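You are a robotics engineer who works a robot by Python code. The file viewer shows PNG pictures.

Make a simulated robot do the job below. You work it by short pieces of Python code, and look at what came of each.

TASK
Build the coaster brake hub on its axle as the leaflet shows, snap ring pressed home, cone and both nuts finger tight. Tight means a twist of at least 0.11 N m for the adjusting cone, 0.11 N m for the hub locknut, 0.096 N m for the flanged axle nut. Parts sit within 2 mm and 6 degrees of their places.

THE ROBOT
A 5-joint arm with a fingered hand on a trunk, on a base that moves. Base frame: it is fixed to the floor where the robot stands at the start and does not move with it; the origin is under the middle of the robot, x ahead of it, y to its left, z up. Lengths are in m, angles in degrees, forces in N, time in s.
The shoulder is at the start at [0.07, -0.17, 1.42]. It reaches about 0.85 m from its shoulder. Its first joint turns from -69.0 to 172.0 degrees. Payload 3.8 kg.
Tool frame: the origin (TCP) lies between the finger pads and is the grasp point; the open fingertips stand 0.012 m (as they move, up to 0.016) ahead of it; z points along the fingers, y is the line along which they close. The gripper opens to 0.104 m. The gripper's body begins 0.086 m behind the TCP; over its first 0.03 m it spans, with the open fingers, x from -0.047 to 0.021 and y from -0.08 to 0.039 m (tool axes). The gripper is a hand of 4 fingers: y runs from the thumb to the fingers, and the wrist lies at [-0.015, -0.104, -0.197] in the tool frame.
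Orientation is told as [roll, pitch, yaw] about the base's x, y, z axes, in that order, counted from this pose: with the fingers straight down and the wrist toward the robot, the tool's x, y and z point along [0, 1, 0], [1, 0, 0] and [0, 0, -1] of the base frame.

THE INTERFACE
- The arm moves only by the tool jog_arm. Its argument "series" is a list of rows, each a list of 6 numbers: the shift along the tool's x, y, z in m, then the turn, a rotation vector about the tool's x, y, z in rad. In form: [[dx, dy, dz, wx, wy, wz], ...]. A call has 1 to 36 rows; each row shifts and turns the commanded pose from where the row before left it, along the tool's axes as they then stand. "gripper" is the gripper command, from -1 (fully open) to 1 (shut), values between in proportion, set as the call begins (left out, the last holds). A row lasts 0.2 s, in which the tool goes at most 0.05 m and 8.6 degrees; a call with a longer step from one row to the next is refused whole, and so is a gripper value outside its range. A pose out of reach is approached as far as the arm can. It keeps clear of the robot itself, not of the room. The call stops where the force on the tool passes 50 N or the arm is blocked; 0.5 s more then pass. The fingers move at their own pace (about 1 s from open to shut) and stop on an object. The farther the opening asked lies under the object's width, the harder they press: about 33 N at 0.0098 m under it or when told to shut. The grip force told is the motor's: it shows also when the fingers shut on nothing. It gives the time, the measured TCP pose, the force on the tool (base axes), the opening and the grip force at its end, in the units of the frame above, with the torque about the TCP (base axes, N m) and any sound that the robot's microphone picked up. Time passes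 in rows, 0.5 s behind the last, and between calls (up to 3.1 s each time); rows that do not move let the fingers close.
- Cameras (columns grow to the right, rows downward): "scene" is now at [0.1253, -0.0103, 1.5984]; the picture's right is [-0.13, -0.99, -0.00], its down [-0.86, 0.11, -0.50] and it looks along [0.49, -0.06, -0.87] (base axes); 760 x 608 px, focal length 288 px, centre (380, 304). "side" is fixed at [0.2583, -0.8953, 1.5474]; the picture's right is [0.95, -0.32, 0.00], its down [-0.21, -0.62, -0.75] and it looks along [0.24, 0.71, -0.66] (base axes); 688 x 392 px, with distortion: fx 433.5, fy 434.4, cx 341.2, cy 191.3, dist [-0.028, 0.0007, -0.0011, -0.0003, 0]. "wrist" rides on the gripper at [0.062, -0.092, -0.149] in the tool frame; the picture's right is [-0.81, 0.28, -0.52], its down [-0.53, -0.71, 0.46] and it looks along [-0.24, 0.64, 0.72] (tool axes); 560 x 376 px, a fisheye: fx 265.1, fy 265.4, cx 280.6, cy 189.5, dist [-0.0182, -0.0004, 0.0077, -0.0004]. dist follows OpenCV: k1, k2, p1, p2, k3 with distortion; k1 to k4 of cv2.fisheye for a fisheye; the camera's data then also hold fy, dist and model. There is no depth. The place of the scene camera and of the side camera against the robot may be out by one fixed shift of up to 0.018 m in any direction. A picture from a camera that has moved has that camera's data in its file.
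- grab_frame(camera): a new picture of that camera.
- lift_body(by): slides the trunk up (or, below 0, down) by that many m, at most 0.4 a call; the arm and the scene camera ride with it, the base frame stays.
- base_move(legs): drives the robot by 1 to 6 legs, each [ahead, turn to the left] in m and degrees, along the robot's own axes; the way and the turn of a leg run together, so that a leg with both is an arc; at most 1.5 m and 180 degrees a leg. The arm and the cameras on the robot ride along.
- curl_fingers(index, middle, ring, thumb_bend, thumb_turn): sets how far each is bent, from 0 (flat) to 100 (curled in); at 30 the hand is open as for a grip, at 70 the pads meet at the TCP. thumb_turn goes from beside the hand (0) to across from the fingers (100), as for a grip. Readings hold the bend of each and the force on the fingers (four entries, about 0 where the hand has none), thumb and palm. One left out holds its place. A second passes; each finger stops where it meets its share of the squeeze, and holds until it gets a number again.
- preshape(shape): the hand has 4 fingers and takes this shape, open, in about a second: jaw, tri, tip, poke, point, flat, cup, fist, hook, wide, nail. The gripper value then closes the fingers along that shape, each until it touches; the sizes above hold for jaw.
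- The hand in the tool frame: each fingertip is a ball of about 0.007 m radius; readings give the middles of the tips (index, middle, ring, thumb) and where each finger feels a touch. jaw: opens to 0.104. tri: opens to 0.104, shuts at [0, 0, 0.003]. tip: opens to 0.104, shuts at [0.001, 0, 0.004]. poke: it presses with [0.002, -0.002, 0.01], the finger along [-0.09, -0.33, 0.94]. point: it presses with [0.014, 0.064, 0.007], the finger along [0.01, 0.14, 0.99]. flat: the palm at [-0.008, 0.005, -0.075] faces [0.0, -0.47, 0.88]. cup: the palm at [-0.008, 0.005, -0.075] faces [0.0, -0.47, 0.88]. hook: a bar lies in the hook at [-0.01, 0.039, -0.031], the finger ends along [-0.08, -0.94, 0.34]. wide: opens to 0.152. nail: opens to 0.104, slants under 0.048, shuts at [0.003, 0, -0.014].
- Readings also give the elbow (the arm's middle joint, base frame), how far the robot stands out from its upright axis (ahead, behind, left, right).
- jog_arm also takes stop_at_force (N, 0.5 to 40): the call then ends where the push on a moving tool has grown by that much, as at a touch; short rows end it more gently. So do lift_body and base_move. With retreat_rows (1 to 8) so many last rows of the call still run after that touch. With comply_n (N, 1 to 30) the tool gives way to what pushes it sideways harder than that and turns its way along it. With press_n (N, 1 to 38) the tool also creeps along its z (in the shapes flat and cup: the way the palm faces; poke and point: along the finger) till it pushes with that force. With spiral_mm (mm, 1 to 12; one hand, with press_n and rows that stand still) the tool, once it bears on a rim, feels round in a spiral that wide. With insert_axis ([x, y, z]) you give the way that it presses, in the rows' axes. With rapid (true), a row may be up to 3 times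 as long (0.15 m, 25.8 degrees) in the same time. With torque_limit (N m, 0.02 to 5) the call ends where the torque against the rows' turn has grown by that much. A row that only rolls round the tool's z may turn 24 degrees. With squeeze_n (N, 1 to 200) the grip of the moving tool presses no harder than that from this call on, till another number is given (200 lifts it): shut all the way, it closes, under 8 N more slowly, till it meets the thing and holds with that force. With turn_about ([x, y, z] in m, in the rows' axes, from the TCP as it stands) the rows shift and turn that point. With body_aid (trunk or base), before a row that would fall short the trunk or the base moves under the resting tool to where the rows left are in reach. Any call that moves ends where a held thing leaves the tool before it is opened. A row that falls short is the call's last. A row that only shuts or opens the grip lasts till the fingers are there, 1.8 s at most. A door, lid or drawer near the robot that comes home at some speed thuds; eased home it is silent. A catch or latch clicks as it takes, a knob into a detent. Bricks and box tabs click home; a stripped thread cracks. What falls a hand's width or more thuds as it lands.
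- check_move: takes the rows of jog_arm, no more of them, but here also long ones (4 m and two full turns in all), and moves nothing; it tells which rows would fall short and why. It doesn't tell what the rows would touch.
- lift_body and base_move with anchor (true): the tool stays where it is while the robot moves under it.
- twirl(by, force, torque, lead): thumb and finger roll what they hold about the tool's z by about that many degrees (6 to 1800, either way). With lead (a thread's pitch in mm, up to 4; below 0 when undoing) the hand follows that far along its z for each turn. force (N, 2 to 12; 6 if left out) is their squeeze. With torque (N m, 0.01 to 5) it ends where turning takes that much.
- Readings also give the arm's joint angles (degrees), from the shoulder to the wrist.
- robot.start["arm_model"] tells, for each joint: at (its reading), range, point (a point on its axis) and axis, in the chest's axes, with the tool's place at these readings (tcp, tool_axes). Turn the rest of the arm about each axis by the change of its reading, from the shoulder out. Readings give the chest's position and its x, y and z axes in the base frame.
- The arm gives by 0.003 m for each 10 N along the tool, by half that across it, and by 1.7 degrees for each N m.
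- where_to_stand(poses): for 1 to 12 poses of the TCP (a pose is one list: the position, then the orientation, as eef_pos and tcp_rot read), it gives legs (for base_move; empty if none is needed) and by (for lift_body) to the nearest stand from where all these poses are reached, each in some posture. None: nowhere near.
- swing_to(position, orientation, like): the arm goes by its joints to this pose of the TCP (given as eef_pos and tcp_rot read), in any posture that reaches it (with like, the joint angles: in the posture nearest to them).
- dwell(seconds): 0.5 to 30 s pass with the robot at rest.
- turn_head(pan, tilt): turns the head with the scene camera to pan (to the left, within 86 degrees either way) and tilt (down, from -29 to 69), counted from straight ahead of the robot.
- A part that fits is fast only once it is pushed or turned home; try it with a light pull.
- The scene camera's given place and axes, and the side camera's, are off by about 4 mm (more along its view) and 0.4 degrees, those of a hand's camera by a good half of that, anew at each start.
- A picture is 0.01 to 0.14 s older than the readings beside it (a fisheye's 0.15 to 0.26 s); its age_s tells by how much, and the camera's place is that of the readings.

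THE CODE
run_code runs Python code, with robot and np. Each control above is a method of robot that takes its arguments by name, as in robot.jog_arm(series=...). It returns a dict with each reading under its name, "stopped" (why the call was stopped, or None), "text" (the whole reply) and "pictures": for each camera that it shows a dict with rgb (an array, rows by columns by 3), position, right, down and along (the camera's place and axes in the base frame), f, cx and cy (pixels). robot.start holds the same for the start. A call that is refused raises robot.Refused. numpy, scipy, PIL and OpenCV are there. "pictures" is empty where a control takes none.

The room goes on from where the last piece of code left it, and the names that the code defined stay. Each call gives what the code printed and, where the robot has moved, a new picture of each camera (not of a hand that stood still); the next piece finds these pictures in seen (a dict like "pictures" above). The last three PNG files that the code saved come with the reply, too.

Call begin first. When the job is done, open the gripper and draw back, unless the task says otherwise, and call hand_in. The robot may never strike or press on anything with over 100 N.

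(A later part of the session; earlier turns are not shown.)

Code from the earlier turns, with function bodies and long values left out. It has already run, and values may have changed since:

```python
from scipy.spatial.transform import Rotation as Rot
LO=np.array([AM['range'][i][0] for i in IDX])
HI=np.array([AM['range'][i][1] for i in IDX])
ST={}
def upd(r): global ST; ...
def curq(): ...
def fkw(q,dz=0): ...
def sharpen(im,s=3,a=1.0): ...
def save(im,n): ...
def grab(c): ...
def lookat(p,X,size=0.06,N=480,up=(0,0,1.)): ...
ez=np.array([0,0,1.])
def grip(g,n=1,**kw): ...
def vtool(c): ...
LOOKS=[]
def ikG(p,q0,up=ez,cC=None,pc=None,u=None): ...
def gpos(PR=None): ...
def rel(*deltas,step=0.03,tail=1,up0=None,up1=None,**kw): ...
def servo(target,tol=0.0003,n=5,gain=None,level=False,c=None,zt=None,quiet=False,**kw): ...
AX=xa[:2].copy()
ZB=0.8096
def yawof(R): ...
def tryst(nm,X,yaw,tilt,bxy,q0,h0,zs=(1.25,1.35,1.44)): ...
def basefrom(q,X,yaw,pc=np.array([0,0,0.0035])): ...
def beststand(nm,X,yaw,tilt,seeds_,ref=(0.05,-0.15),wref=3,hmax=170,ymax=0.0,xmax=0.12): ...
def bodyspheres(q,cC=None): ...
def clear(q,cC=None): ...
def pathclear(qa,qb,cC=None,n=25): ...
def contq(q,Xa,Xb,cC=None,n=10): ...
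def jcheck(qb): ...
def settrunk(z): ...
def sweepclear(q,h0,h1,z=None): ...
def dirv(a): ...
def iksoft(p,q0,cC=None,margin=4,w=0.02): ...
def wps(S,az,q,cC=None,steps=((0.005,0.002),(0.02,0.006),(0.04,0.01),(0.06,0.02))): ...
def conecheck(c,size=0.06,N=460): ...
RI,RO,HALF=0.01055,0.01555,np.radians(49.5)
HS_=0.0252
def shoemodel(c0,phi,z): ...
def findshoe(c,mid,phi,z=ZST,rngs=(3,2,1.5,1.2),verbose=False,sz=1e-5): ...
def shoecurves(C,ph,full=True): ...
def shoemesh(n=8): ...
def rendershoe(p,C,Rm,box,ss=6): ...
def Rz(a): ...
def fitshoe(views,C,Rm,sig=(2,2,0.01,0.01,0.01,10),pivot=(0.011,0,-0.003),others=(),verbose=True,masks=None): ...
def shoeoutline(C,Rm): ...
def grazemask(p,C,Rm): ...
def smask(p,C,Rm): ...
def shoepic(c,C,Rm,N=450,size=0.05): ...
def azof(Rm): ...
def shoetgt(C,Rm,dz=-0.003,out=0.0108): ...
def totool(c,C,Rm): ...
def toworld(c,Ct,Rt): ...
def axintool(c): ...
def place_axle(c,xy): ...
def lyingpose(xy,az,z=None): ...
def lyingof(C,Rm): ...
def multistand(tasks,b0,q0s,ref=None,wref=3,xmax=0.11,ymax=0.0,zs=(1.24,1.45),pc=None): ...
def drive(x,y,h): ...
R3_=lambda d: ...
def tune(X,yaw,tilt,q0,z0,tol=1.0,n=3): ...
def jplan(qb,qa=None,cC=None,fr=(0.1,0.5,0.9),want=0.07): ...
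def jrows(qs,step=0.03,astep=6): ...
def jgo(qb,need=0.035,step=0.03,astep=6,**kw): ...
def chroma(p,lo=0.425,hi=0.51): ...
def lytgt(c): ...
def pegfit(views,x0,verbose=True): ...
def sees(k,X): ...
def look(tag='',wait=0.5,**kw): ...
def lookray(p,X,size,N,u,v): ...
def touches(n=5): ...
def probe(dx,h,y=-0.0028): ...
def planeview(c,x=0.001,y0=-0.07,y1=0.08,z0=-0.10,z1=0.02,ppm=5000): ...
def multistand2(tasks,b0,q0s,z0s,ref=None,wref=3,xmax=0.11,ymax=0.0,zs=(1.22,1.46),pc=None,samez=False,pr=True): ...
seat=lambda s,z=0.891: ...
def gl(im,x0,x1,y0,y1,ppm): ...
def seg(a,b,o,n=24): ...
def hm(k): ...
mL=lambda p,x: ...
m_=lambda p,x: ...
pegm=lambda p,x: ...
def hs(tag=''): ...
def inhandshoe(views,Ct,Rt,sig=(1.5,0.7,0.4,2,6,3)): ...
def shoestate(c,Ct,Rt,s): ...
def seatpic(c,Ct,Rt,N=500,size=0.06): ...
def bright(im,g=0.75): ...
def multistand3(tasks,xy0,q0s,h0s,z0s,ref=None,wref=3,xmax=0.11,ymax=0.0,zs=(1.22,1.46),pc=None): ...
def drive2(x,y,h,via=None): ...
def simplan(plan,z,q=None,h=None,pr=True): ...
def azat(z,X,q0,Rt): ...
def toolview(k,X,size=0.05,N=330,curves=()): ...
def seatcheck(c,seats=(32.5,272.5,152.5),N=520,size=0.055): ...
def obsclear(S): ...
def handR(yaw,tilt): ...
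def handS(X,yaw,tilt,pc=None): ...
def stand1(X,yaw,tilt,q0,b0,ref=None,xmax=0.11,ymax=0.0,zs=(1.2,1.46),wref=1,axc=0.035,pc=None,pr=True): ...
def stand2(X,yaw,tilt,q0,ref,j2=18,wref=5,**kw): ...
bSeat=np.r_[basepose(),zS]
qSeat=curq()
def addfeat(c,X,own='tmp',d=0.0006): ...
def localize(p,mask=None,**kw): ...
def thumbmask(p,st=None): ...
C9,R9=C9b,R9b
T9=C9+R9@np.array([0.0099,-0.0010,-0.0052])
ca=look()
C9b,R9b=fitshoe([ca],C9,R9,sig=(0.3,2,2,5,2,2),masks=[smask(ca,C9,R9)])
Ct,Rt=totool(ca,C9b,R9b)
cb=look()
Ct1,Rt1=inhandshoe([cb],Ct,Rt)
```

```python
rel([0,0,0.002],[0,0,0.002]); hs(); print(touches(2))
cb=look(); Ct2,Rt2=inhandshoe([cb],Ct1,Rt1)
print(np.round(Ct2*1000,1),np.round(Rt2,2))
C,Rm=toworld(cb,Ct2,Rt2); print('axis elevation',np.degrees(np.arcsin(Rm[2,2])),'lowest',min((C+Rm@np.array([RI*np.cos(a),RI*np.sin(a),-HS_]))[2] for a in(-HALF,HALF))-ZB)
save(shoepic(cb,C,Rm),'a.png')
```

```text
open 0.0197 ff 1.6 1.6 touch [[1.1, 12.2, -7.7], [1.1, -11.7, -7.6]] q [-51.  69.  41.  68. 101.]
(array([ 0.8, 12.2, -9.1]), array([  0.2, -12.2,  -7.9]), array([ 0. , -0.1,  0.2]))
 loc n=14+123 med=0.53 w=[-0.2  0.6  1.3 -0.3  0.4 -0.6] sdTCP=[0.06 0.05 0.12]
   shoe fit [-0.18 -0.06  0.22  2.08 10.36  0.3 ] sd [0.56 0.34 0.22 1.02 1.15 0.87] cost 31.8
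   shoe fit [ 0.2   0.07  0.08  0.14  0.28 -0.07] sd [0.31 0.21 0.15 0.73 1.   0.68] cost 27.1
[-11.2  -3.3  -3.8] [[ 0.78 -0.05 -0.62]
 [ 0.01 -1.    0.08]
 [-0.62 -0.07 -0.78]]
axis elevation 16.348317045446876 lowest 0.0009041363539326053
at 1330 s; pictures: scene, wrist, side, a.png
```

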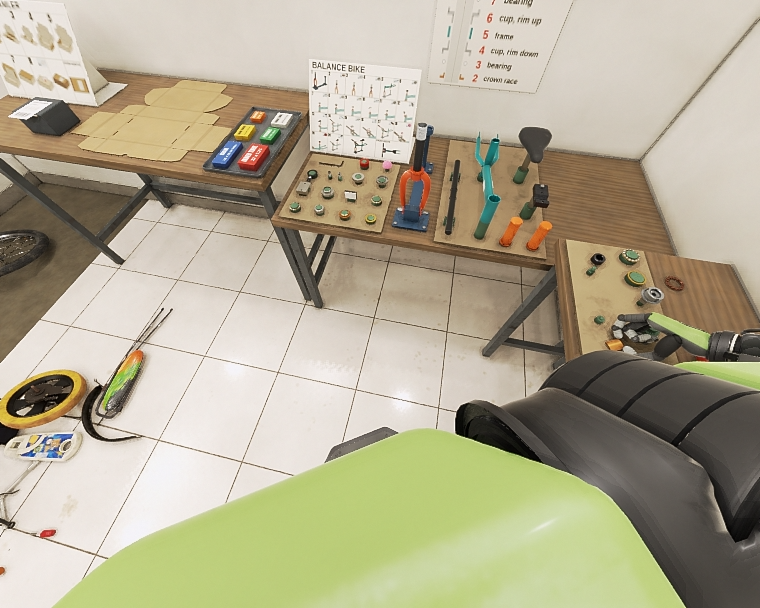

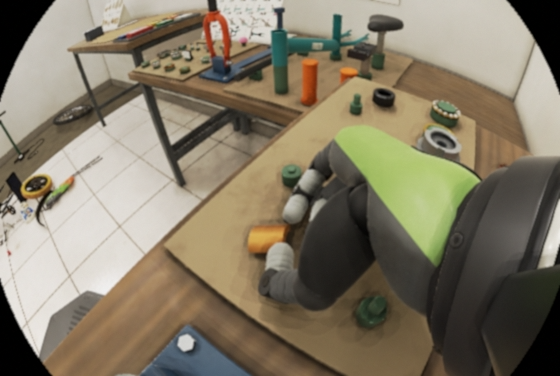

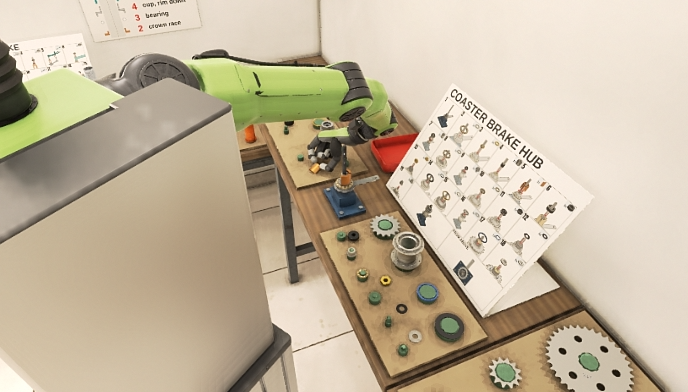

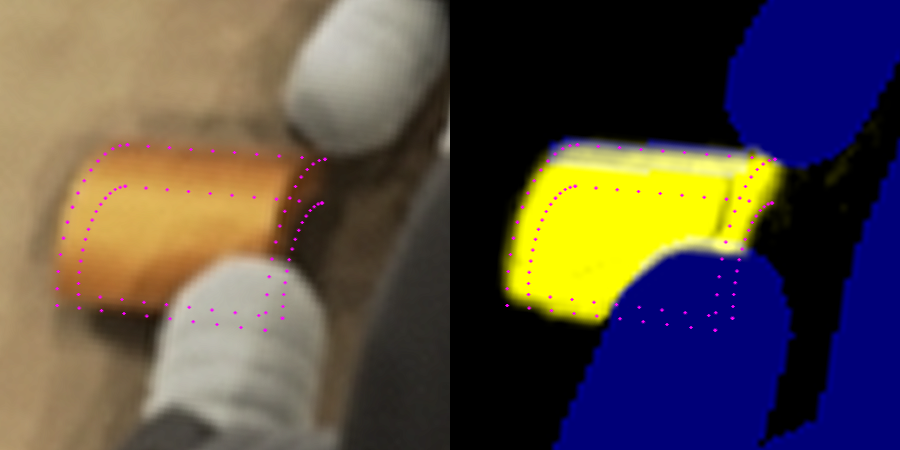

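```python
def foot(C,Rm): return C+Rm@np.array([RI*np.cos(HALF),0,-HS_])
grip(0.8,1,squeeze_n=5); hs()
Ct,Rt=Ct2,Rt2
for k in range(3):
    C,Rm=toworld(cb,Ct,Rt); Fo=foot(C,Rm); Pn=C+Rm@np.array([0.0101,0,-0.0048]); ax_=np.cross(Rm[:,2],ez); ax_/=np.linalg.norm(ax_)
    Fo2=np.r_[Fo[:2],ZB]
    Rr=Rot.from_rotvec(ax_*np.radians(13)).as_matrix(); d=Fo2+Rr@(Pn-Fo)-Pn
    Rv=vtool(cb)[1]; Rt_=Rv.T@Rr@Rm; Pt=Ct+Rt@np.array([0.0101,0,-0.0048]); Ct_=Pt-Rt_@np.array([0.0101,0,-0.0048])
    rel(d/2,d/2); hs()
    cb=look(verbose=False); Ct,Rt=inhandshoe([cb],Ct_,Rt_); C,Rm=toworld(cb,Ct,Rt)
    print('elev',round(np.degrees(np.arcsin(Rm[2,2])),1),'foot z',round((foot(C,Rm)[2]-ZB)*1000,2),'pinch in tool',np.round((Ct+Rt@np.array([0.0101,0,-0.0048]))*1000,1),ST['ft_force'])
    if ST['finger forces'][0]<0.7: break
save(shoepic(cb,C,Rm),'a.png')
```

```text
open 0.0196 ff 1.4 1.4 touch [[0.8, 11.8, -8.6], [0.5, -11.6, -8.0]] q [-50.  69.  41.  68. 101.]
 open 0.0194 ff 1.2 1.4 touch [[1.2, 11.8, -8.3], [1.0, -12.5, -7.6]] q [-51.  70.  42.  69. 100.]
   shoe fit [-0.28  0.03 -0.08  1.34 -5.27 -0.53] sd [0.43 0.36 0.32 1.17 1.11 0.76] cost 30.5
   shoe fit [-0.07 -0.05 -0.    0.3  -0.34  0.04] sd [0.28 0.22 0.17 0.76 0.87 0.67] cost 29.5
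elev 23.9 foot z 1.29 pinch in tool [-0.3 -3.7 -6.3] [0.0, 0.2, 0.1]
 open 0.0194 ff 1.2 1.3 touch [[1.2, 12.1, -9.5], [0.2, -12.1, -7.8]] q [-52.  70.  42.  70. 100.]
   shoe fit [-0.7  -0.41 -0.12 -0.64 -3.87  0.35] sd [0.37 0.37 0.34 1.18 0.9  0.81] cost 29.4
   shoe fit [-0.05 -0.05 -0.04  0.   -0.06  0.  ] sd [0.26 0.23 0.18 0.76 0.75 0.71] cost 27.9
elev 32.8 foot z 0.65 pinch in tool [-0.8 -3.2 -5.9] [0.5, -0.3, 0.5]
 open 0.0194 ff 1.2 1.2 touch [[1.3, 12.7, -8.7], [0.0, -12.7, -7.6]] q [-52.  71.  43.  70.  99.]
   shoe fit [-0.19  0.15 -0.18 -0.41 -4.76 -1.07] sd [0.3  0.38 0.36 1.22 0.77 0.92] cost 34.6
   shoe fit [-0.08 -0.04 -0.07 -0.1  -0.11 -0.08] sd [0.21 0.23 0.18 0.76 0.67 0.85] cost 33.9
elev 40.7 foot z 0.38 pinch in tool [-0.8 -3.3 -5.7] [-0.7, -0.9, -1.2]
at 1334 s; pictures: scene, wrist, side, a.png
```

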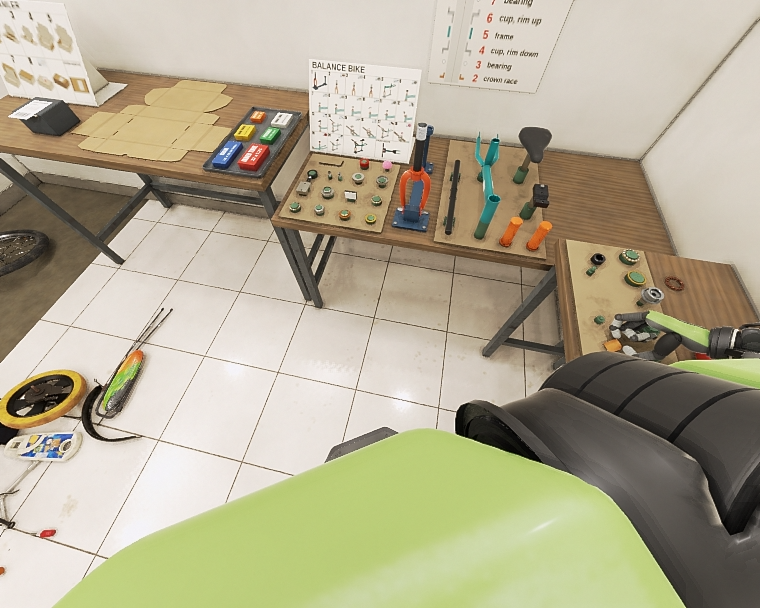

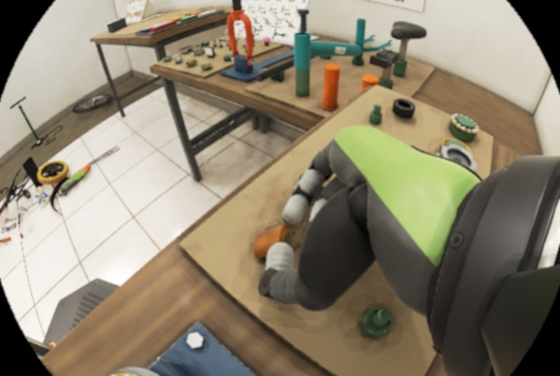

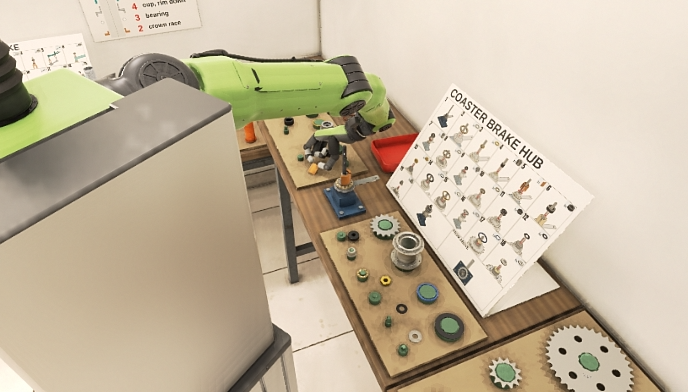

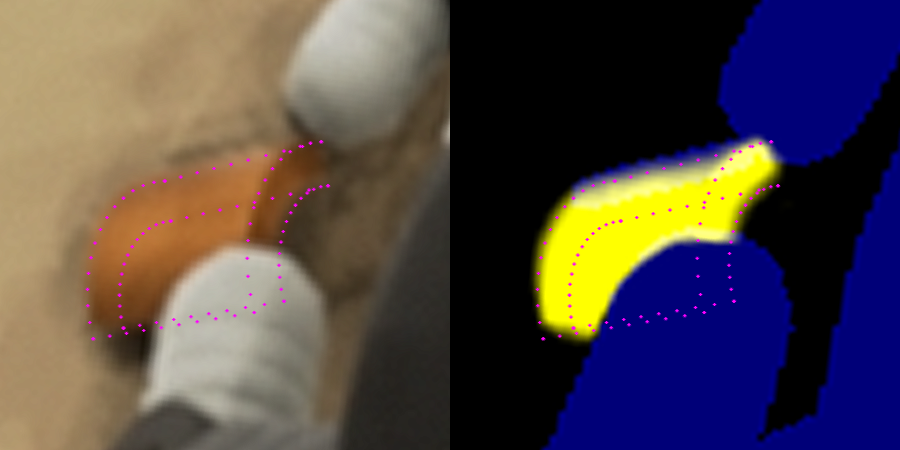

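```python
for k in LOOKS[::1]:
    Pv,Rv=vtool(k)
    if np.hypot(*(Pv[:2]-np.array(AX[:2])))<0.02 and Pv[2]<0.892 and k['st']['shape']=='nail' and k['st']['opening']<0.024: print(np.round(Pv,4),round(yawof(Rv)),np.round(Rv.T@ez,2),k['st']['opening'],k['st']['finger forces'][0])
p0=gpos()[0]
q=curq()
for t in (35,20,10,0,-10,-20,-30,-40):
    u=np.array([np.sin(np.radians(t)),0,-np.cos(np.radians(t))])
    q,e=ikG(p0+[-0.008,-0.003,0.006],q,u=u); P,R=fkw(q); print(t,np.round(q),round(e,4),round(yawof(R)),clear(q))
```

```text
[ 0.5377 -0.1347  0.8871] 119 [ 0.25 -0.04 -0.97] 0.0172 3.5
[ 0.5336 -0.1371  0.8861] 120 [ 0.25 -0.05 -0.97] 0.0172 3.4
[ 0.5336 -0.1371  0.8861] 120 [ 0.25 -0.05 -0.97] 0.0172 3.5
[ 0.5341 -0.138   0.8859] 120 [ 0.25 -0.04 -0.97] 0.0172 3.6
[ 0.5341 -0.138   0.8859] 120 [ 0.25 -0.04 -0.97] 0.0172 3.6
[ 0.5341 -0.138   0.8868] 120 [ 0.25 -0.04 -0.97] 0.0172 3.6
[ 0.5328 -0.1386  0.8866] 120 [ 0.25 -0.05 -0.97] 0.0172 3.6
[ 0.532  -0.1388  0.8863] 120 [ 0.25 -0.05 -0.97] 0.0172 3.8
[ 0.5312 -0.1393  0.8853] 120 [ 0.25 -0.04 -0.97] 0.017 4.4
[ 0.5308 -0.1396  0.8858] 120 [ 0.25 -0.04 -0.97] 0.017 4.3
[ 0.5307 -0.1396  0.8857] 120 [ 0.25 -0.04 -0.97] 0.017 4.0
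[ 0.5308 -0.1396  0.8858] 120 [ 0.25 -0.04 -0.97] 0.017 4.0
[ 0.5311 -0.1392  0.8853] 120 [ 0.25 -0.04 -0.97] 0.017 4.1
[ 0.5311 -0.1392  0.8853] 120 [ 0.25 -0.04 -0.97] 0.017 4.1
[ 0.5311 -0.1392  0.8853] 120 [ 0.25 -0.04 -0.97] 0.017 4.0
[ 0.5337 -0.1391  0.8848] 120 [ 0.25 -0.04 -0.97] 0.0176 4.2
[ 0.5337 -0.1383  0.8851] 120 [ 0.25 -0.05 -0.97] 0.0176 3.7
[ 0.5338 -0.1379  0.8886] 121 [ 0.25 -0.04 -0.97] 0.0176 3.5
[ 0.5338 -0.1379  0.8884] 121 [ 0.25 -0.04 -0.97] 0.0176 3.5
[ 0.5328 -0.1383  0.8883] 121 [ 0.24 -0.04 -0.97] 0.0176 3.5
[ 0.5321 -0.1387  0.8884] 121 [ 0.25 -0.05 -0.97] 0.0172 3.7
[ 0.5321 -0.1387  0.8884] 121 [ 0.25 -0.05 -0.97] 0.0172 3.7
[ 0.5321 -0.1387  0.8884] 121 [ 0.25 -0.04 -0.97] 0.0171 3.8
[ 0.531  -0.1403  0.8888] 122 [ 0.25 -0.04 -0.97] 0.0172 4.1
[ 0.5309 -0.1393  0.8885] 122 [ 0.25 -0.04 -0.97] 0.0172 4.1
[ 0.5309 -0.1393  0.8886] 122 [ 0.25 -0.04 -0.97] 0.0172 3.9
[ 0.5309 -0.1393  0.8885] 122 [ 0.25 -0.04 -0.97] 0.0172 3.9
[ 0.5302 -0.1395  0.8883] 122 [ 0.25 -0.04 -0.97] 0.0172 4.0
[ 0.5293 -0.1397  0.8874] 122 [ 0.25 -0.05 -0.97] 0.0174 3.7
[ 0.5301 -0.1408  0.8889] 122 [ 0.25 -0.04 -0.97] 0.0174 3.5
[ 0.5301 -0.1407  0.8887] 122 [ 0.25 -0.04 -0.97] 0.0174 3.5
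[ 0.5301 -0.1407  0.8887] 122 [ 0.25 -0.04 -0.97] 0.0174 3.4
[ 0.5295 -0.1411  0.887 ] 122 [ 0.25 -0.04 -0.97] 0.0174 3.4
[ 0.5295 -0.141   0.8869] 122 [ 0.25 -0.04 -0.97] 0.0174 3.4
[ 0.5295 -0.141   0.8869] 122 [ 0.25 -0.04 -0.97] 0.0174 3.5
[ 0.5292 -0.14    0.8864] 121 [ 0.25 -0.04 -0.97] 0.0174 3.3
[ 0.5293 -0.14    0.8864] 121 [ 0.25 -0.04 -0.97] 0.0174 3.5
[ 0.5289 -0.141   0.8851] 121 [ 0.25 -0.04 -0.97] 0.0175 3.6
[ 0.5292 -0.1408  0.8852] 121 [ 0.25 -0.04 -0.97] 0.0175 3.8
[ 0.5292 -0.1407  0.8851] 121 [ 0.25 -0.04 -0.97] 0.0175 3.8
[ 0.5254 -0.1632  0.8893] 1 [ 0.26 -0.04 -0.96] 0.0174 3.0
[ 0.5253 -0.1624  0.889 ] 1 [ 0.27 -0.04 -0.96] 0.0174 3.1
[ 0.525  -0.157   0.8888] 1 [ 0.27 -0.04 -0.96] 0.0175 3.7
[ 0.5258 -0.1556  0.8876] 1 [ 0.27 -0.04 -0.96] 0.0175 3.7
[ 0.5251 -0.1559  0.8874] 1 [ 0.27 -0.04 -0.96] 0.0175 3.8
[ 0.525  -0.156   0.8868] 1 [ 0.27 -0.04 -0.96] 0.0181 4.1
[ 0.5248 -0.1555  0.8868] 2 [ 0.26 -0.04 -0.96] 0.0181 3.9
35 [-54.  73.  44.  71.  97.] 0.0 121 {'axle': np.float64(0.049923334563837525), 'table': np.float64(-0.008257050759145504), 'left': np.float64(0.23540864455214627), 'fork': np.float64(0.5142767319031861), 'shell': np.float64(0.22808858386315706), 'driver': np.float64(0.04628484920194177), 'leaf': np.float64(0.07066554480542375), 'wall': np.float64(0.1553170350796576)}
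20 [-64.  82.  51.  69.  72.] 0.0 149 {'axle': np.float64(0.055862445427911085), 'table': np.float64(-0.007176947574262895), 'left': np.float64(0.23005234825183166), 'fork': np.float64(0.5017513645845297), 'shell': np.float64(0.2667578786905265), 'driver': np.float64(0.06513192714959726), 'leaf': np.float64(0.12530645497384035), 'wall': np.float64(0.18377231082148376)}
10 [-66.  84.  52.  69.  56.] 0.0095 164 {'axle': np.float64(0.05979348857495064), 'table': np.float64(-0.009), 'left': np.float64(0.22877261680446964), 'fork': np.float64(0.5044807463354724), 'shell': np.float64(0.26299098570300294), 'driver': np.float64(0.07025171370361412), 'leaf': np.float64(0.13646703064463392), 'wall': np.float64(0.1921667733383488)}
0 [-66.  84.  52.  69.  40.] 0.0189 177 {'axle': np.float64(0.06784655317030919), 'table': np.float64(-0.009), 'left': np.float64(0.2364435207206777), 'fork': np.float64(0.5105361492050464), 'shell': np.float64(0.2568089985279256), 'driver': np.float64(0.07329758012398423), 'leaf': np.float64(0.11469261994891719), 'wall': np.float64(0.1920776134556555)}
-10 [-66.  83.  52.  71.  22.] 0.0219 -169 {'axle': np.float64(0.08219735231471206), 'table': np.float64(-0.009), 'left': np.float64(0.25232758218627727), 'fork': np.float64(0.5149044537553348), 'shell': np.float64(0.25516097264468574), 'driver': np.float64(0.079655847917731), 'leaf': np.float64(0.09162823306295495), 'wall': np.float64(0.18840132578745333)}
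-20 [-66.  82.  52.  74.   4.] 0.0179 -156 {'axle': np.float64(0.07985106226575406), 'table': np.float64(-0.009), 'left': np.float64(0.2698515153588444), 'fork': np.float64(0.5242509803803655), 'shell': np.float64(0.2581008245433873), 'driver': np.float64(0.08359417624739211), 'leaf': np.float64(0.07321161073370366), 'wall': np.float64(0.18199787894924074)}
-30 [-66.  81.  51.  78. -11.] 0.0077 -145 {'axle': np.float64(0.06499708356404232), 'table': np.float64(-0.009), 'left': np.float64(0.2807332392278297), 'fork': np.float64(0.5358196819062965), 'shell': np.float64(0.2628345359644748), 'driver': np.float64(0.08399042203370029), 'leaf': np.float64(0.06218627627517719), 'wall': np.float64(0.17480361893898305)}
-40 [-63.  77.  50.  81. -20.] 0.0 -141 {'axle': np.float64(0.052055500192319165), 'table': np.float64(-0.008073727985654857), 'left': np.float64(0.28129866711928114), 'fork': np.float64(0.545291223575909), 'shell': np.float64(0.24397768326472852), 'driver': np.float64(0.08697284837570081), 'leaf': np.float64(0.04793761540706281), 'wall': np.float64(0.16346580490583446)}
at 1334 s; pictures: none, as the robot has not moved
```

```python
def arcstep(deg,press=0.0,expect=0.7):
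    global cb,Ct,Rt
    PV=np.array([0.0101,0,-0.0048])
    C,Rm=toworld(cb,Ct,Rt); Fo=foot(C,Rm); Pn=C+Rm@PV; ax_=-Rm[:,1].copy(); ax_[2]=0; ax_/=np.linalg.norm(ax_)
    if ax_@np.cross(dirv(24),ez)<0: ax_=-ax_
    Fo2=np.r_[Fo[:2],ZB-press]
    Rr=Rot.from_rotvec(ax_*np.radians(deg)).as_matrix(); d=Fo2+Rr@(Pn-Fo)-Pn
    Rv=vtool(cb)[1]; Rt_=Rv.T@Rot.from_rotvec(ax_*np.radians(deg*expect)).as_matrix()@Rm; Pt=Ct+Rt@PV; Ct_=Pt-Rt_@PV
    rel(d/2,d/2); hs()
    cb=look(verbose=False); Ct,Rt=inhandshoe([cb],Ct_,Rt_); C,Rm=toworld(cb,Ct,Rt)
    print('d',np.round(d*1000,1),'elev',round(np.degrees(np.arctan2(Rm[2,2],Rm[2,0])),1),'foot',np.round((foot(C,Rm)-[0,0,ZB])*1000,2),'pinch in tool',np.round((Ct+Rt@PV)*1000,1),ST['ft_force'])
    return C,Rm
for k in range(3):
    C,Rm=arcstep(13)
    if ST['finger forces'][0]<0.7: break
save(shoepic(cb,C,Rm),'a.png')
```

```text
open 0.0194 ff 1.2 1.2 touch [[1.6, 12.3, -9.4], [-0.2, -12.0, -8.2]] q [-53.  72.  43.  71.  98.]
   shoe fit [ 0.16 -0.15 -0.19 -1.45  4.07 -0.69] sd [0.26 0.43 0.36 1.28 0.63 1.3 ] cost 32.2
   shoe fit [ 0.02  0.05  0.   -0.37  0.08 -0.34] sd [0.18 0.24 0.19 0.77 0.6  1.01] cost 29.8
d [-3.4 -2.   2.2] elev 54.2 foot [476.6  -21.97   0.83] pinch in tool [-0.8 -3.1 -5.5] [-0.2, 0.7, 0.0]
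 open 0.0195 ff 1.3 1.3 touch [[2.0, 11.9, -9.1], [0.3, -12.2, -7.9]] q [-54.  72.  44.  71.  97.]
   shoe fit [-0.48  0.09 -0.1  -0.32 -9.89  0.43] sd [0.2  0.39 0.37 1.14 0.63 1.18] cost 26.3
   shoe fit [ 0.01 -0.03 -0.04  0.08  0.05 -0.05] sd [0.18 0.24 0.19 0.77 0.56 0.96] cost 22.7
d [-3.8 -2.2  0.8] elev 53.6 foot [472.08 -25.49   0.69] pinch in tool [-0.8 -3.2 -5.4] [0.4, -0.2, -0.3]
 open 0.0184 ff 2.0 1.8 touch [[1.0, 11.9, -7.8], [0.8, -12.1, -7.7]] q [-55.  73.  45.  71.  96.]
   shoe fit [-0.38  0.43 -0.41  1.03 -6.96  2.39] sd [0.23 0.37 0.37 1.2  0.71 1.77] cost 31.1
   shoe fit [ 0.04  0.1  -0.03 -0.23  0.09  0.11] sd [0.19 0.24 0.19 0.85 0.59 1.17] cost 27.4
d [-3.7 -2.3  1. ] elev 55.7 foot [469.91 -28.39   0.69] pinch in tool [-0.8 -3.7 -5. ] [-0.5, -0.5, -0.4]
at 1338 s; pictures: scene, wrist, side, a.png
```

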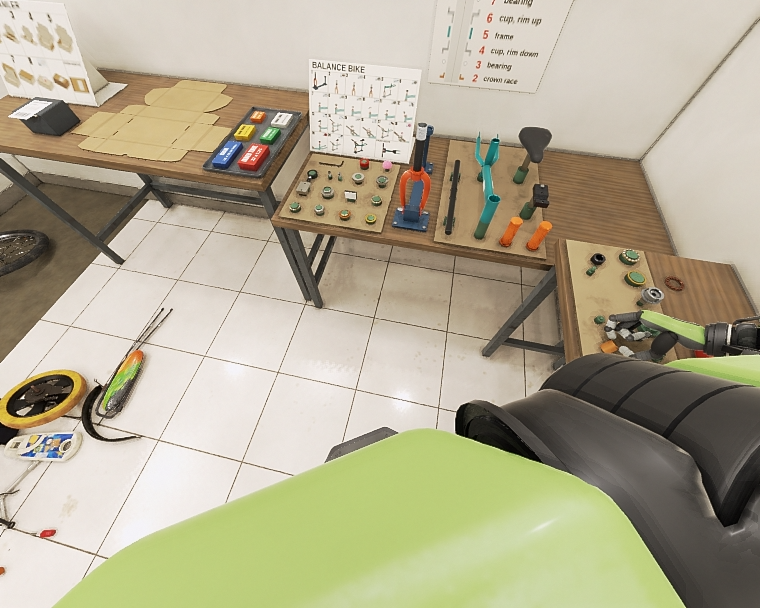

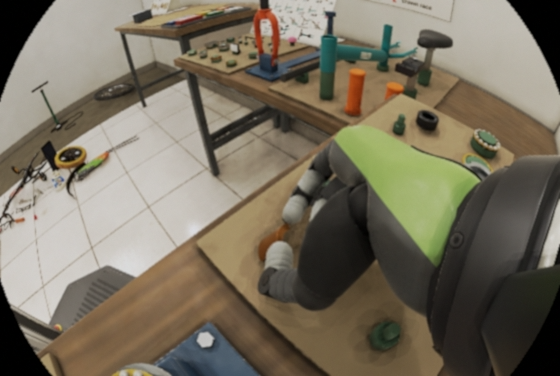

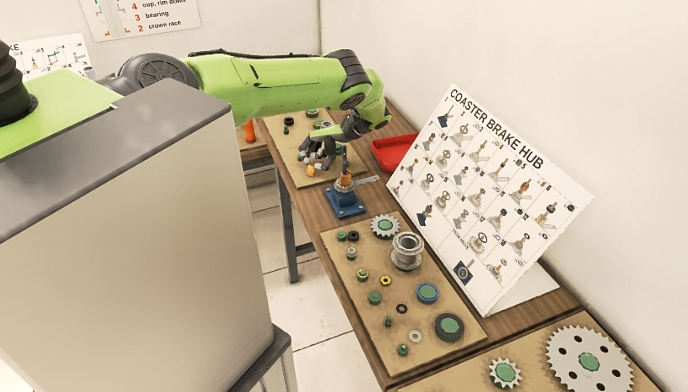

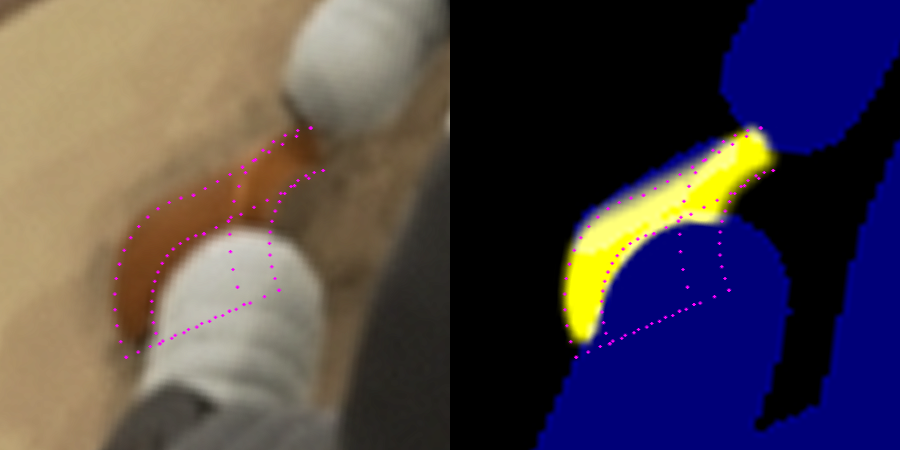

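```python
def upshoe():
    global cb,Ct,Rt
    PV=np.array([0.0101,0,-0.0048])
    cb=look(verbose=False); Ct,Rt=inhandshoe([cb],Ct,Rt); C,Rm=toworld(cb,Ct,Rt)
    print('elev',round(np.degrees(np.arctan2(Rm[2,2],Rm[2,0])),1),'foot',np.round((foot(C,Rm)-[0,0,ZB])*1000,2),'pinch in tool',np.round((Ct+Rt@PV)*1000,1),'hand',np.round(gpos(vtool(cb))[0]*1000,1),ST['ft_force']); return C,Rm
print(np.round(gpos(vtool(cb))[0]*1000,1))
rel([0,0,0.0012],[0,0,0.0013]); hs(); C,Rm=upshoe()
upd(robot.dwell(seconds=3)); hs(); C,Rm=upshoe()
save(shoepic(cb,C,Rm),'a.png')
```

```text
[475.5 -21.9 830.5]
 open 0.018 ff 1.8 1.9 touch [[2.5, 12.0, -8.6], [1.1, -11.8, -8.2]] q [-55.  73.  45.  72.  96.]
   shoe fit [-0.19 -0.1   0.06  1.21 12.49  4.55] sd [0.35 0.41 0.37 1.67 0.89 1.9 ] cost 20.6
   shoe fit [-0.01 -0.05 -0.03  0.37  0.22  0.46] sd [0.22 0.28 0.19 0.9  0.75 1.26] cost 13.4
elev 68.6 foot [473.12 -25.63   1.23] pinch in tool [-1.7 -3.6 -5.1] hand [474.6 -22.1 832.9] [0.6, -0.8, 0.1]
 open 0.0176 ff 2.6 2.8 touch [[2.8, 10.7, -8.6], [0.8, -11.5, -8.6]] q [-55.  73.  45.  72.  96.]
   shoe fit [ 0.34  0.41  0.01  0.12 -0.63  0.42] sd [0.34 0.38 0.38 1.67 0.92 2.1 ] cost 25.4
   shoe fit [-0.02  0.03  0.06 -0.05 -0.06  0.12] sd [0.21 0.25 0.19 0.9  0.66 1.29] cost 24.0
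elev 67.9 foot [472.93 -26.32   1.32] pinch in tool [-1.4 -4.1 -5.1] hand [474.5 -22.1 832.8] [0.9, -0.8, -0.1]
at 1342 s; pictures: scene, wrist, side, a.png
```

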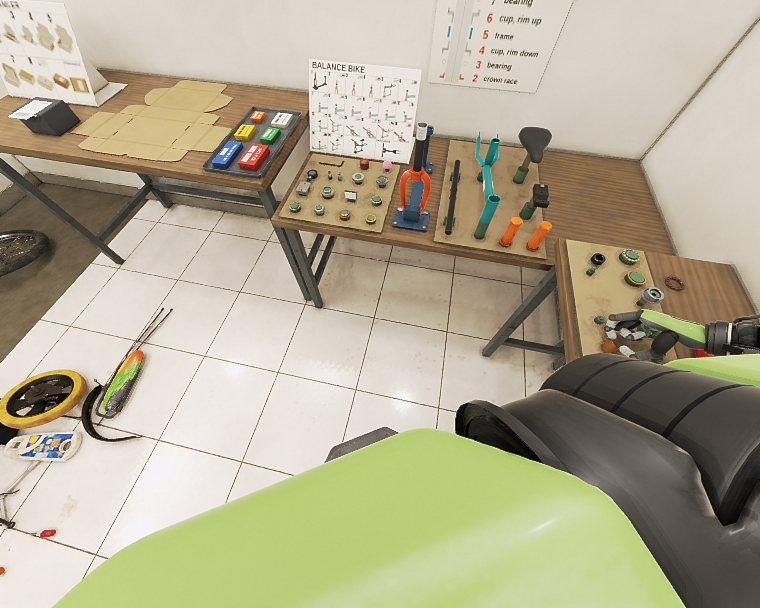

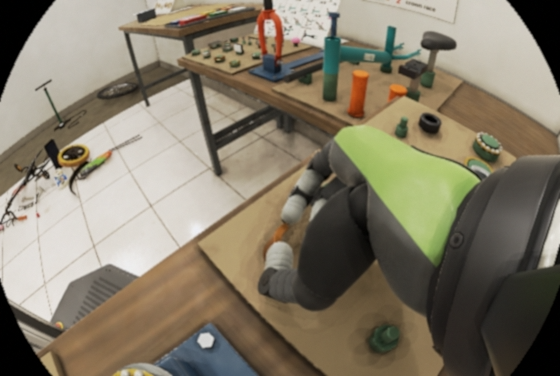

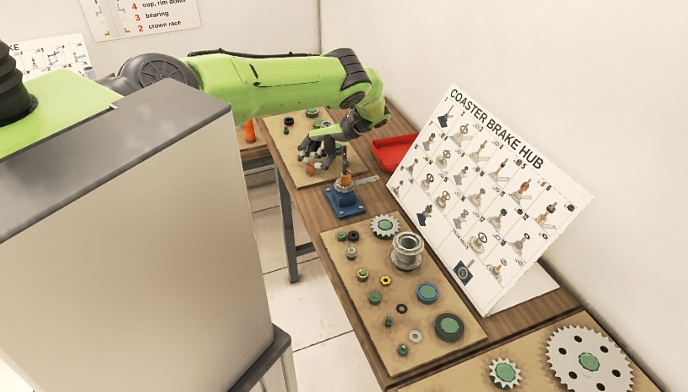

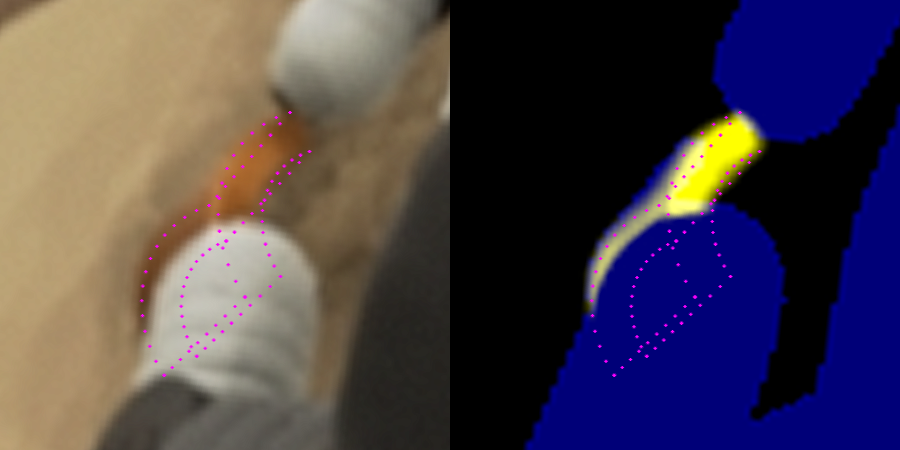

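```python
def gentle(d):
    rel(d,step=0.001)
gentle([0,0,-0.0009]); print(touches(2)); C,Rm=upshoe()
a_=np.r_[Rm[:2,2],0]; a_/=np.linalg.norm(a_); print(np.degrees(np.arctan2(a_[1],a_[0])))
for k in range(2):
    z=gpos(vtool(cb))[0][2]
    gentle(-a_*0.0025+[0,0,np.clip(0.8320-z,-0.0005,0.0005)*0.7]); print(touches(2)); hs(); C,Rm=upshoe()
save(shoepic(cb,C,Rm),'a.png')
save(bright(sharpen(lookat(grab('scene'),C,0.1,500),2)),'b.png')
```

```text
(array([ 2.8, 11. , -7.8]), array([  1.2, -12.2,  -8.8]), array([-0. , -0.1, -0.4]))
   shoe fit [ 0.03  0.1   0.04  0.65 -1.74  0.13] sd [0.3  0.36 0.38 1.59 0.84 1.78] cost 23.2
   shoe fit [-0.1  -0.11 -0.    0.07 -0.18 -0.09] sd [0.2  0.24 0.19 0.89 0.65 1.27] cost 23.6
elev 66.0 foot [472.98 -26.77   1.36] pinch in tool [-1.3 -4.1 -5.2] hand [474.8 -21.9 832.6] [0.5, 1.1, 0.5]
41.825783952278485
(array([ 2.8, 11.2, -8. ]), array([  0.8, -12. ,  -8.2]), array([-0. ,  0.1,  0.1]))
 open 0.0176 ff 2.6 2.7 touch [[3.1, 10.9, -8.0], [0.3, -11.3, -8.4]] q [-55.  73.  46.  71.  95.]
   shoe fit [ 0.45 -0.11 -0.05 -0.47 -5.46 -0.41] sd [0.24 0.42 0.36 1.32 0.73 1.68] cost 18.5
   shoe fit [-0.06  0.03 -0.02 -0.27 -0.09 -0.05] sd [0.19 0.24 0.19 0.81 0.6  1.2 ] cost 19.1
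elev 60.5 foot [468.68 -29.52   0.88] pinch in tool [-0.7 -4.1 -5. ] hand [472.6 -23.2 831.3] [1.4, 0.2, 0.2]
(array([ 2.8, 11.2, -8.4]), array([  1.2, -11.9,  -7.7]), array([-0.1,  0.1,  0. ]))
 open 0.0176 ff 2.6 2.9 touch [[2.7, 11.2, -8.8], [1.4, -11.9, -7.9]] q [-56.  74.  46.  72.  95.]
   shoe fit [-0.38  0.01  0.01  0.92  2.71  1.56] sd [0.3  0.35 0.37 1.38 0.82 1.71] cost 25.8
   shoe fit [-0.02  0.03 -0.02 -0.07 -0.03  0.41] sd [0.2  0.23 0.19 0.87 0.64 1.18] cost 25.6
elev 63.0 foot [468.85 -30.5    1.21] pinch in tool [-1.2 -4.1 -5. ] hand [471.6 -24.8 832.2] [0.7, 0.5, 0.0]
at 1349 s; pictures: scene, wrist, side, a.png, b.png
```

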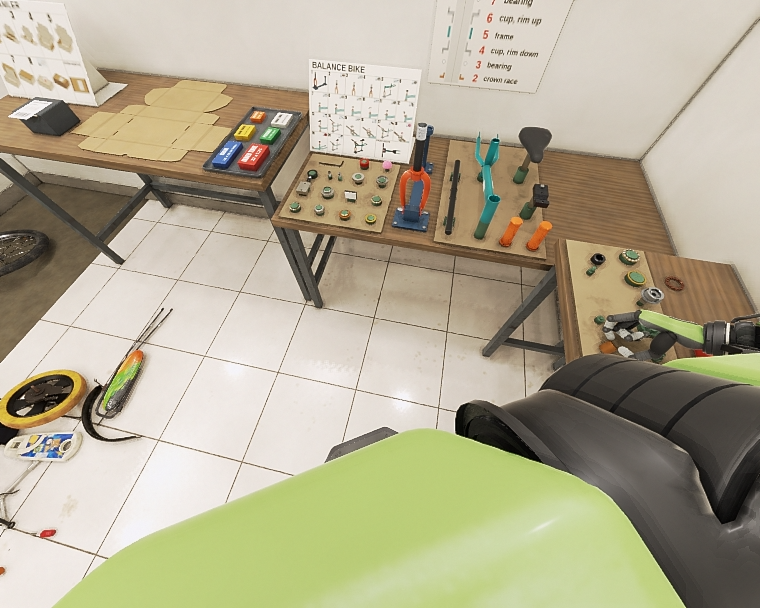

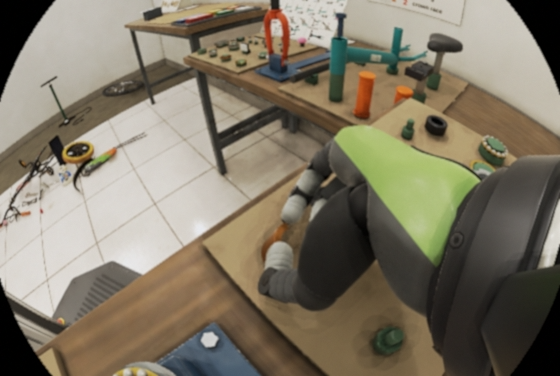

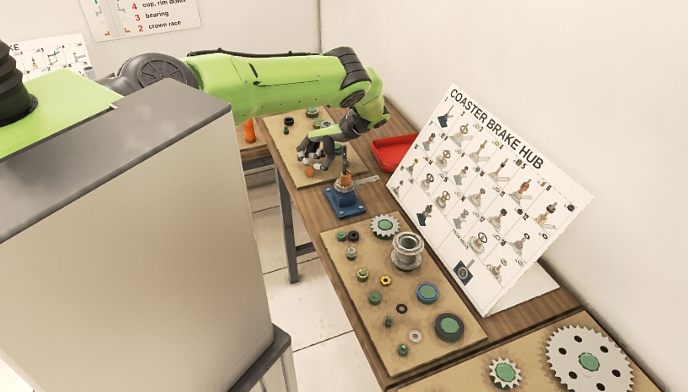

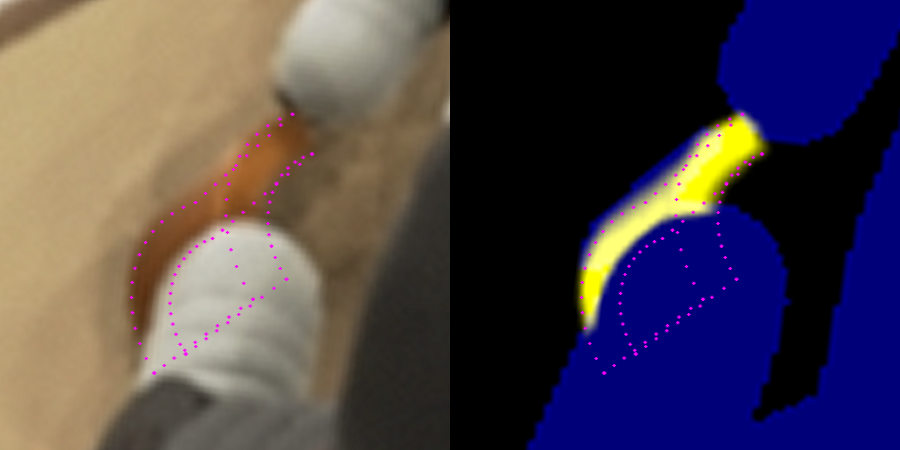

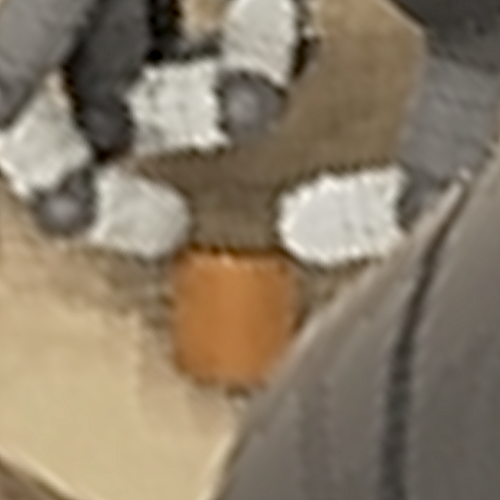

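```python
gentle([0,0,0.0015]); hs()
PV=np.array([0.0101,0,-0.0048])
def prerot(deg):
    global Ct,Rt
    Pt=Ct+Rt@PV; Rt=Rt@Rot.from_rotvec([0,np.radians(deg),0]).as_matrix(); Ct=Pt-Rt@PV
prerot(10); C,Rm=upshoe()
gentle([0,0,0.0015]); hs(); print(touches(2)); prerot(5); C,Rm=upshoe()
save(shoepic(cb,C,Rm),'a.png')
sc=grab('scene'); sd=grab('side')
save(np.hstack([bright(sharpen(lookat(sc,C,0.1,450),2)),bright(sharpen(lookat(sd,C,0.1,450),2))]),'b.png')
```

```text
open 0.0176 ff 2.6 2.8 touch [[2.8, 10.9, -8.0], [0.7, -11.8, -8.8]] q [-56.  74.  46.  72.  95.]
   shoe fit [-0.18  0.38  0.27 -0.79 -9.11 -1.15] sd [0.26 0.35 0.37 1.46 0.83 2.  ] cost 35.5
   shoe fit [-0.02  0.03  0.01  0.16 -0.14  0.27] sd [0.22 0.24 0.19 0.87 0.68 1.23] cost 33.7
elev 63.7 foot [468.43 -30.78   2.72] pinch in tool [-0.9 -4.5 -5.3] hand [470.9 -25.  833.5] [0.5, 0.6, -0.5]
 open 0.0176 ff 2.6 2.8 touch [[2.3, 11.3, -7.8], [1.3, -12.2, -7.6]] q [-56.  74.  46.  72.  94.]
(array([ 2.4, 10.9, -7.8]), array([  0.8, -11.8,  -8. ]), array([-0.2, -0. ,  0.1]))
   shoe fit [-0.43 -0.03 -0.06  0.18 -5.33  1.41] sd [0.29 0.34 0.38 1.43 0.91 1.88] cost 33.2
   shoe fit [-0.02  0.03 -0.02 -0.08 -0.05 -0.07] sd [0.21 0.24 0.19 0.88 0.64 1.26] cost 32.3
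elev 63.3 foot [468.97 -30.68   4.33] pinch in tool [-1.1 -4.5 -5.2] hand [471.4 -24.9 835.2] [0.0, -0.5, -1.2]
at 1353 s; pictures: scene, wrist, side, a.png, b.png
```

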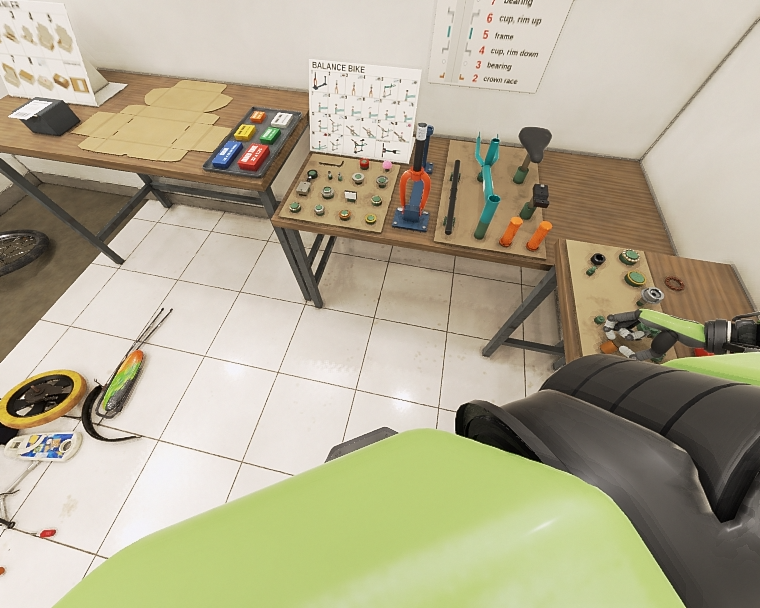

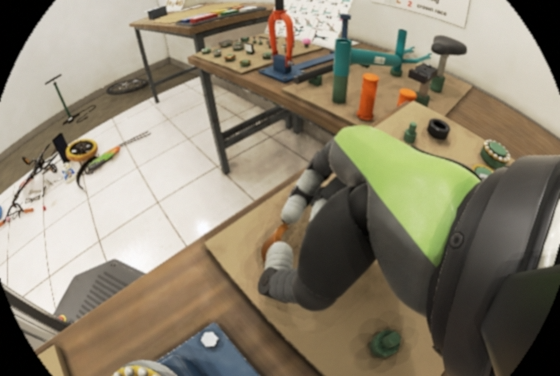

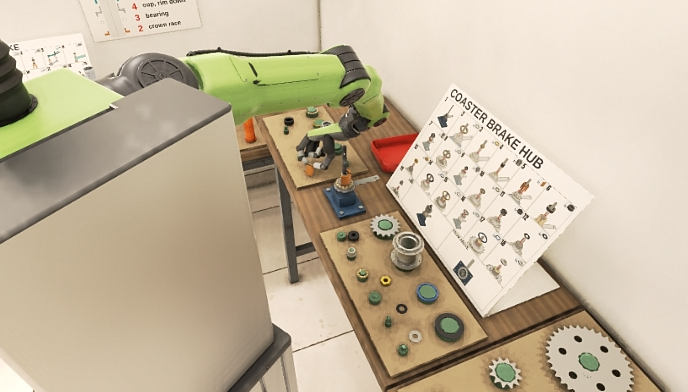

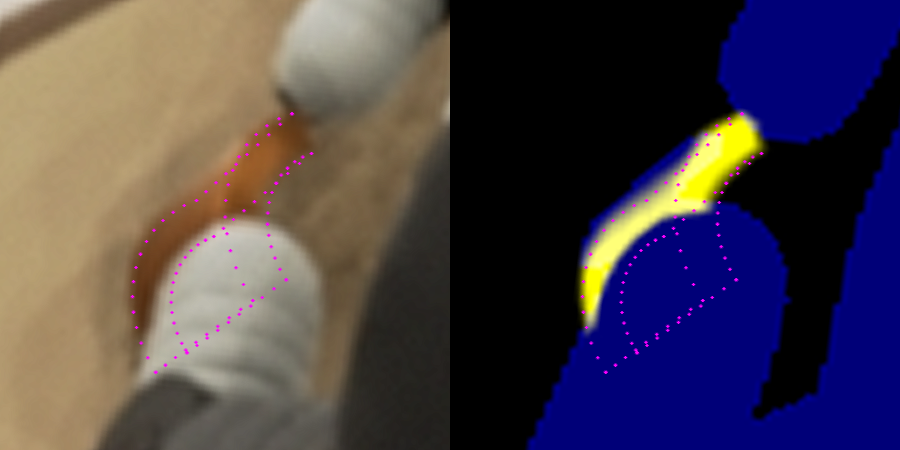

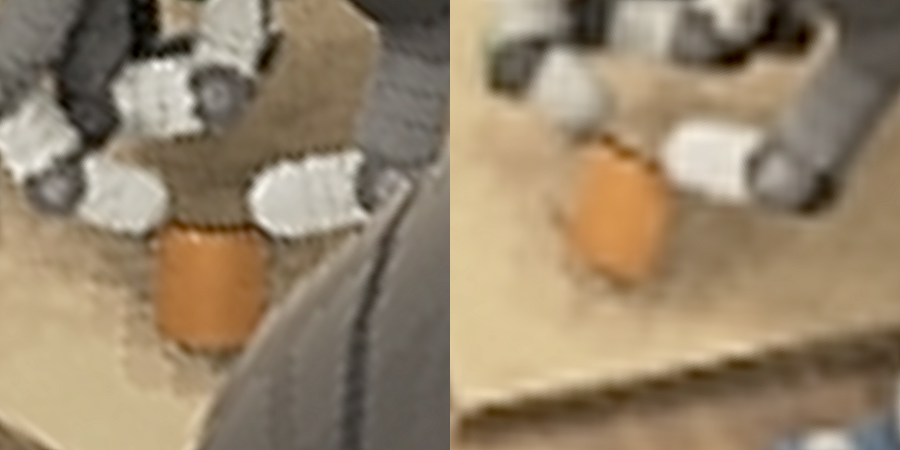

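```python
print(bSeat,qSeat)
q0=np.array(qSeat,float)
for t in (-45,-35,-28,-22,-15,-8):
    q0,b,cst=stand1(seat(152.5,0.889),62.5,t,q0,bSeat,ymax=0.03,zs=(1.2,1.47))
rng=np.random.default_rng(0)
seeds_=[LO+(HI-LO)*rng.random(5) for _ in range(25)]
for t in (-28,-20,-15): beststand('seat',seat(152.5,0.889),62.5,t,seeds_)
for t in (8,15): beststand('seat',seat(152.5,0.889),242.5,t,seeds_)
```

```text
[-0.0362 -0.0314 20.5172  1.36  ] [-15.   17.6 106.4 -29.8 -47.1]
[ 0.514 -0.143  0.889] 62.5 -45 cost 1.1 base [ 0.03  -0.097 20.967  1.37 ] q [-19.   5. 114. -40. -53.] cond 3.0 forearm 0.131 {'axle': 0.005}
[ 0.514 -0.143  0.889] 62.5 -35 cost 1.1 base [ 0.034 -0.157 28.     1.373] q [-16.   5. 115. -50. -43.] cond 3.0 forearm 0.121 {'axle': -0.002}
[ 0.514 -0.143  0.889] 62.5 -28 cost 1.1 base [ 0.041 -0.211 34.206  1.376] q [-14.   5. 115. -56. -35.] cond 3.0 forearm 0.114 {'axle': -0.006}
[ 0.514 -0.143  0.889] 62.5 -22 cost 1.2 base [ 0.053 -0.266 40.423  1.377] q [-12.   5. 114. -60. -27.] cond 3.0 forearm 0.11 {'axle': -0.007}
[ 0.514 -0.143  0.889] 62.5 -15 cost 1.2 base [ 0.077 -0.336 48.653  1.378] q [-10.   5. 113. -64. -16.] cond 3.0 forearm 0.105 {'axle': -0.004}
[ 0.514 -0.143  0.889] 62.5 -8 cost 1.3 base [ 0.11  -0.418 57.875  1.379] q [ -6.   5. 110. -67.  -5.] cond 3.1 forearm 0.102 {'axle': -0.006}
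seat yaw 62.5 tilt -28: cost 2.8 base [ 0.06 -0.2  31.23  1.39] q [-17.   1. 116. -53. -40.] cond 2.9
seat yaw 62.5 tilt -28: cost 2.8 base [ 0.1  -0.18 30.8   1.42] q [-24.   0. 114. -45. -41.] cond 3.0
seat yaw 62.5 tilt -20: cost 2.8 base [ 0.08 -0.26 38.44  1.4 ] q [-14.   0. 115. -59. -31.] cond 2.9
seat yaw 62.5 tilt -20: cost 2.9 base [ 0.11 -0.23 38.28  1.43] q [-22.   0. 113. -50. -31.] cond 3.0
seat yaw 62.5 tilt -15: cost 2.9 base [ 0.09 -0.31 43.59  1.4 ] q [-13.   0. 114. -62. -24.] cond 3.0
seat yaw 62.5 tilt -15: cost 3.0 base [ 0.12 -0.28 43.83  1.43] q [-20.   0. 112. -53. -23.] cond 3.0
seat yaw 242.5 tilt 8: cost 17.8 base [-0.02  0.   38.02  1.45] q [   6.   26.   75. -111.  148.] cond 5.9
seat yaw 242.5 tilt 15: cost 8.2 base [-0.28 -0.04 62.99  1.22] q [  45.   59.   24. -101.  132.] cond 4.9
seat yaw 242.5 tilt 15: cost 16.3 base [-0.    0.   41.75  1.45] q [  -2.   27.   84. -111.  158.] cond 5.6
at 1353 s; pictures: none, as the robot has not moved
```

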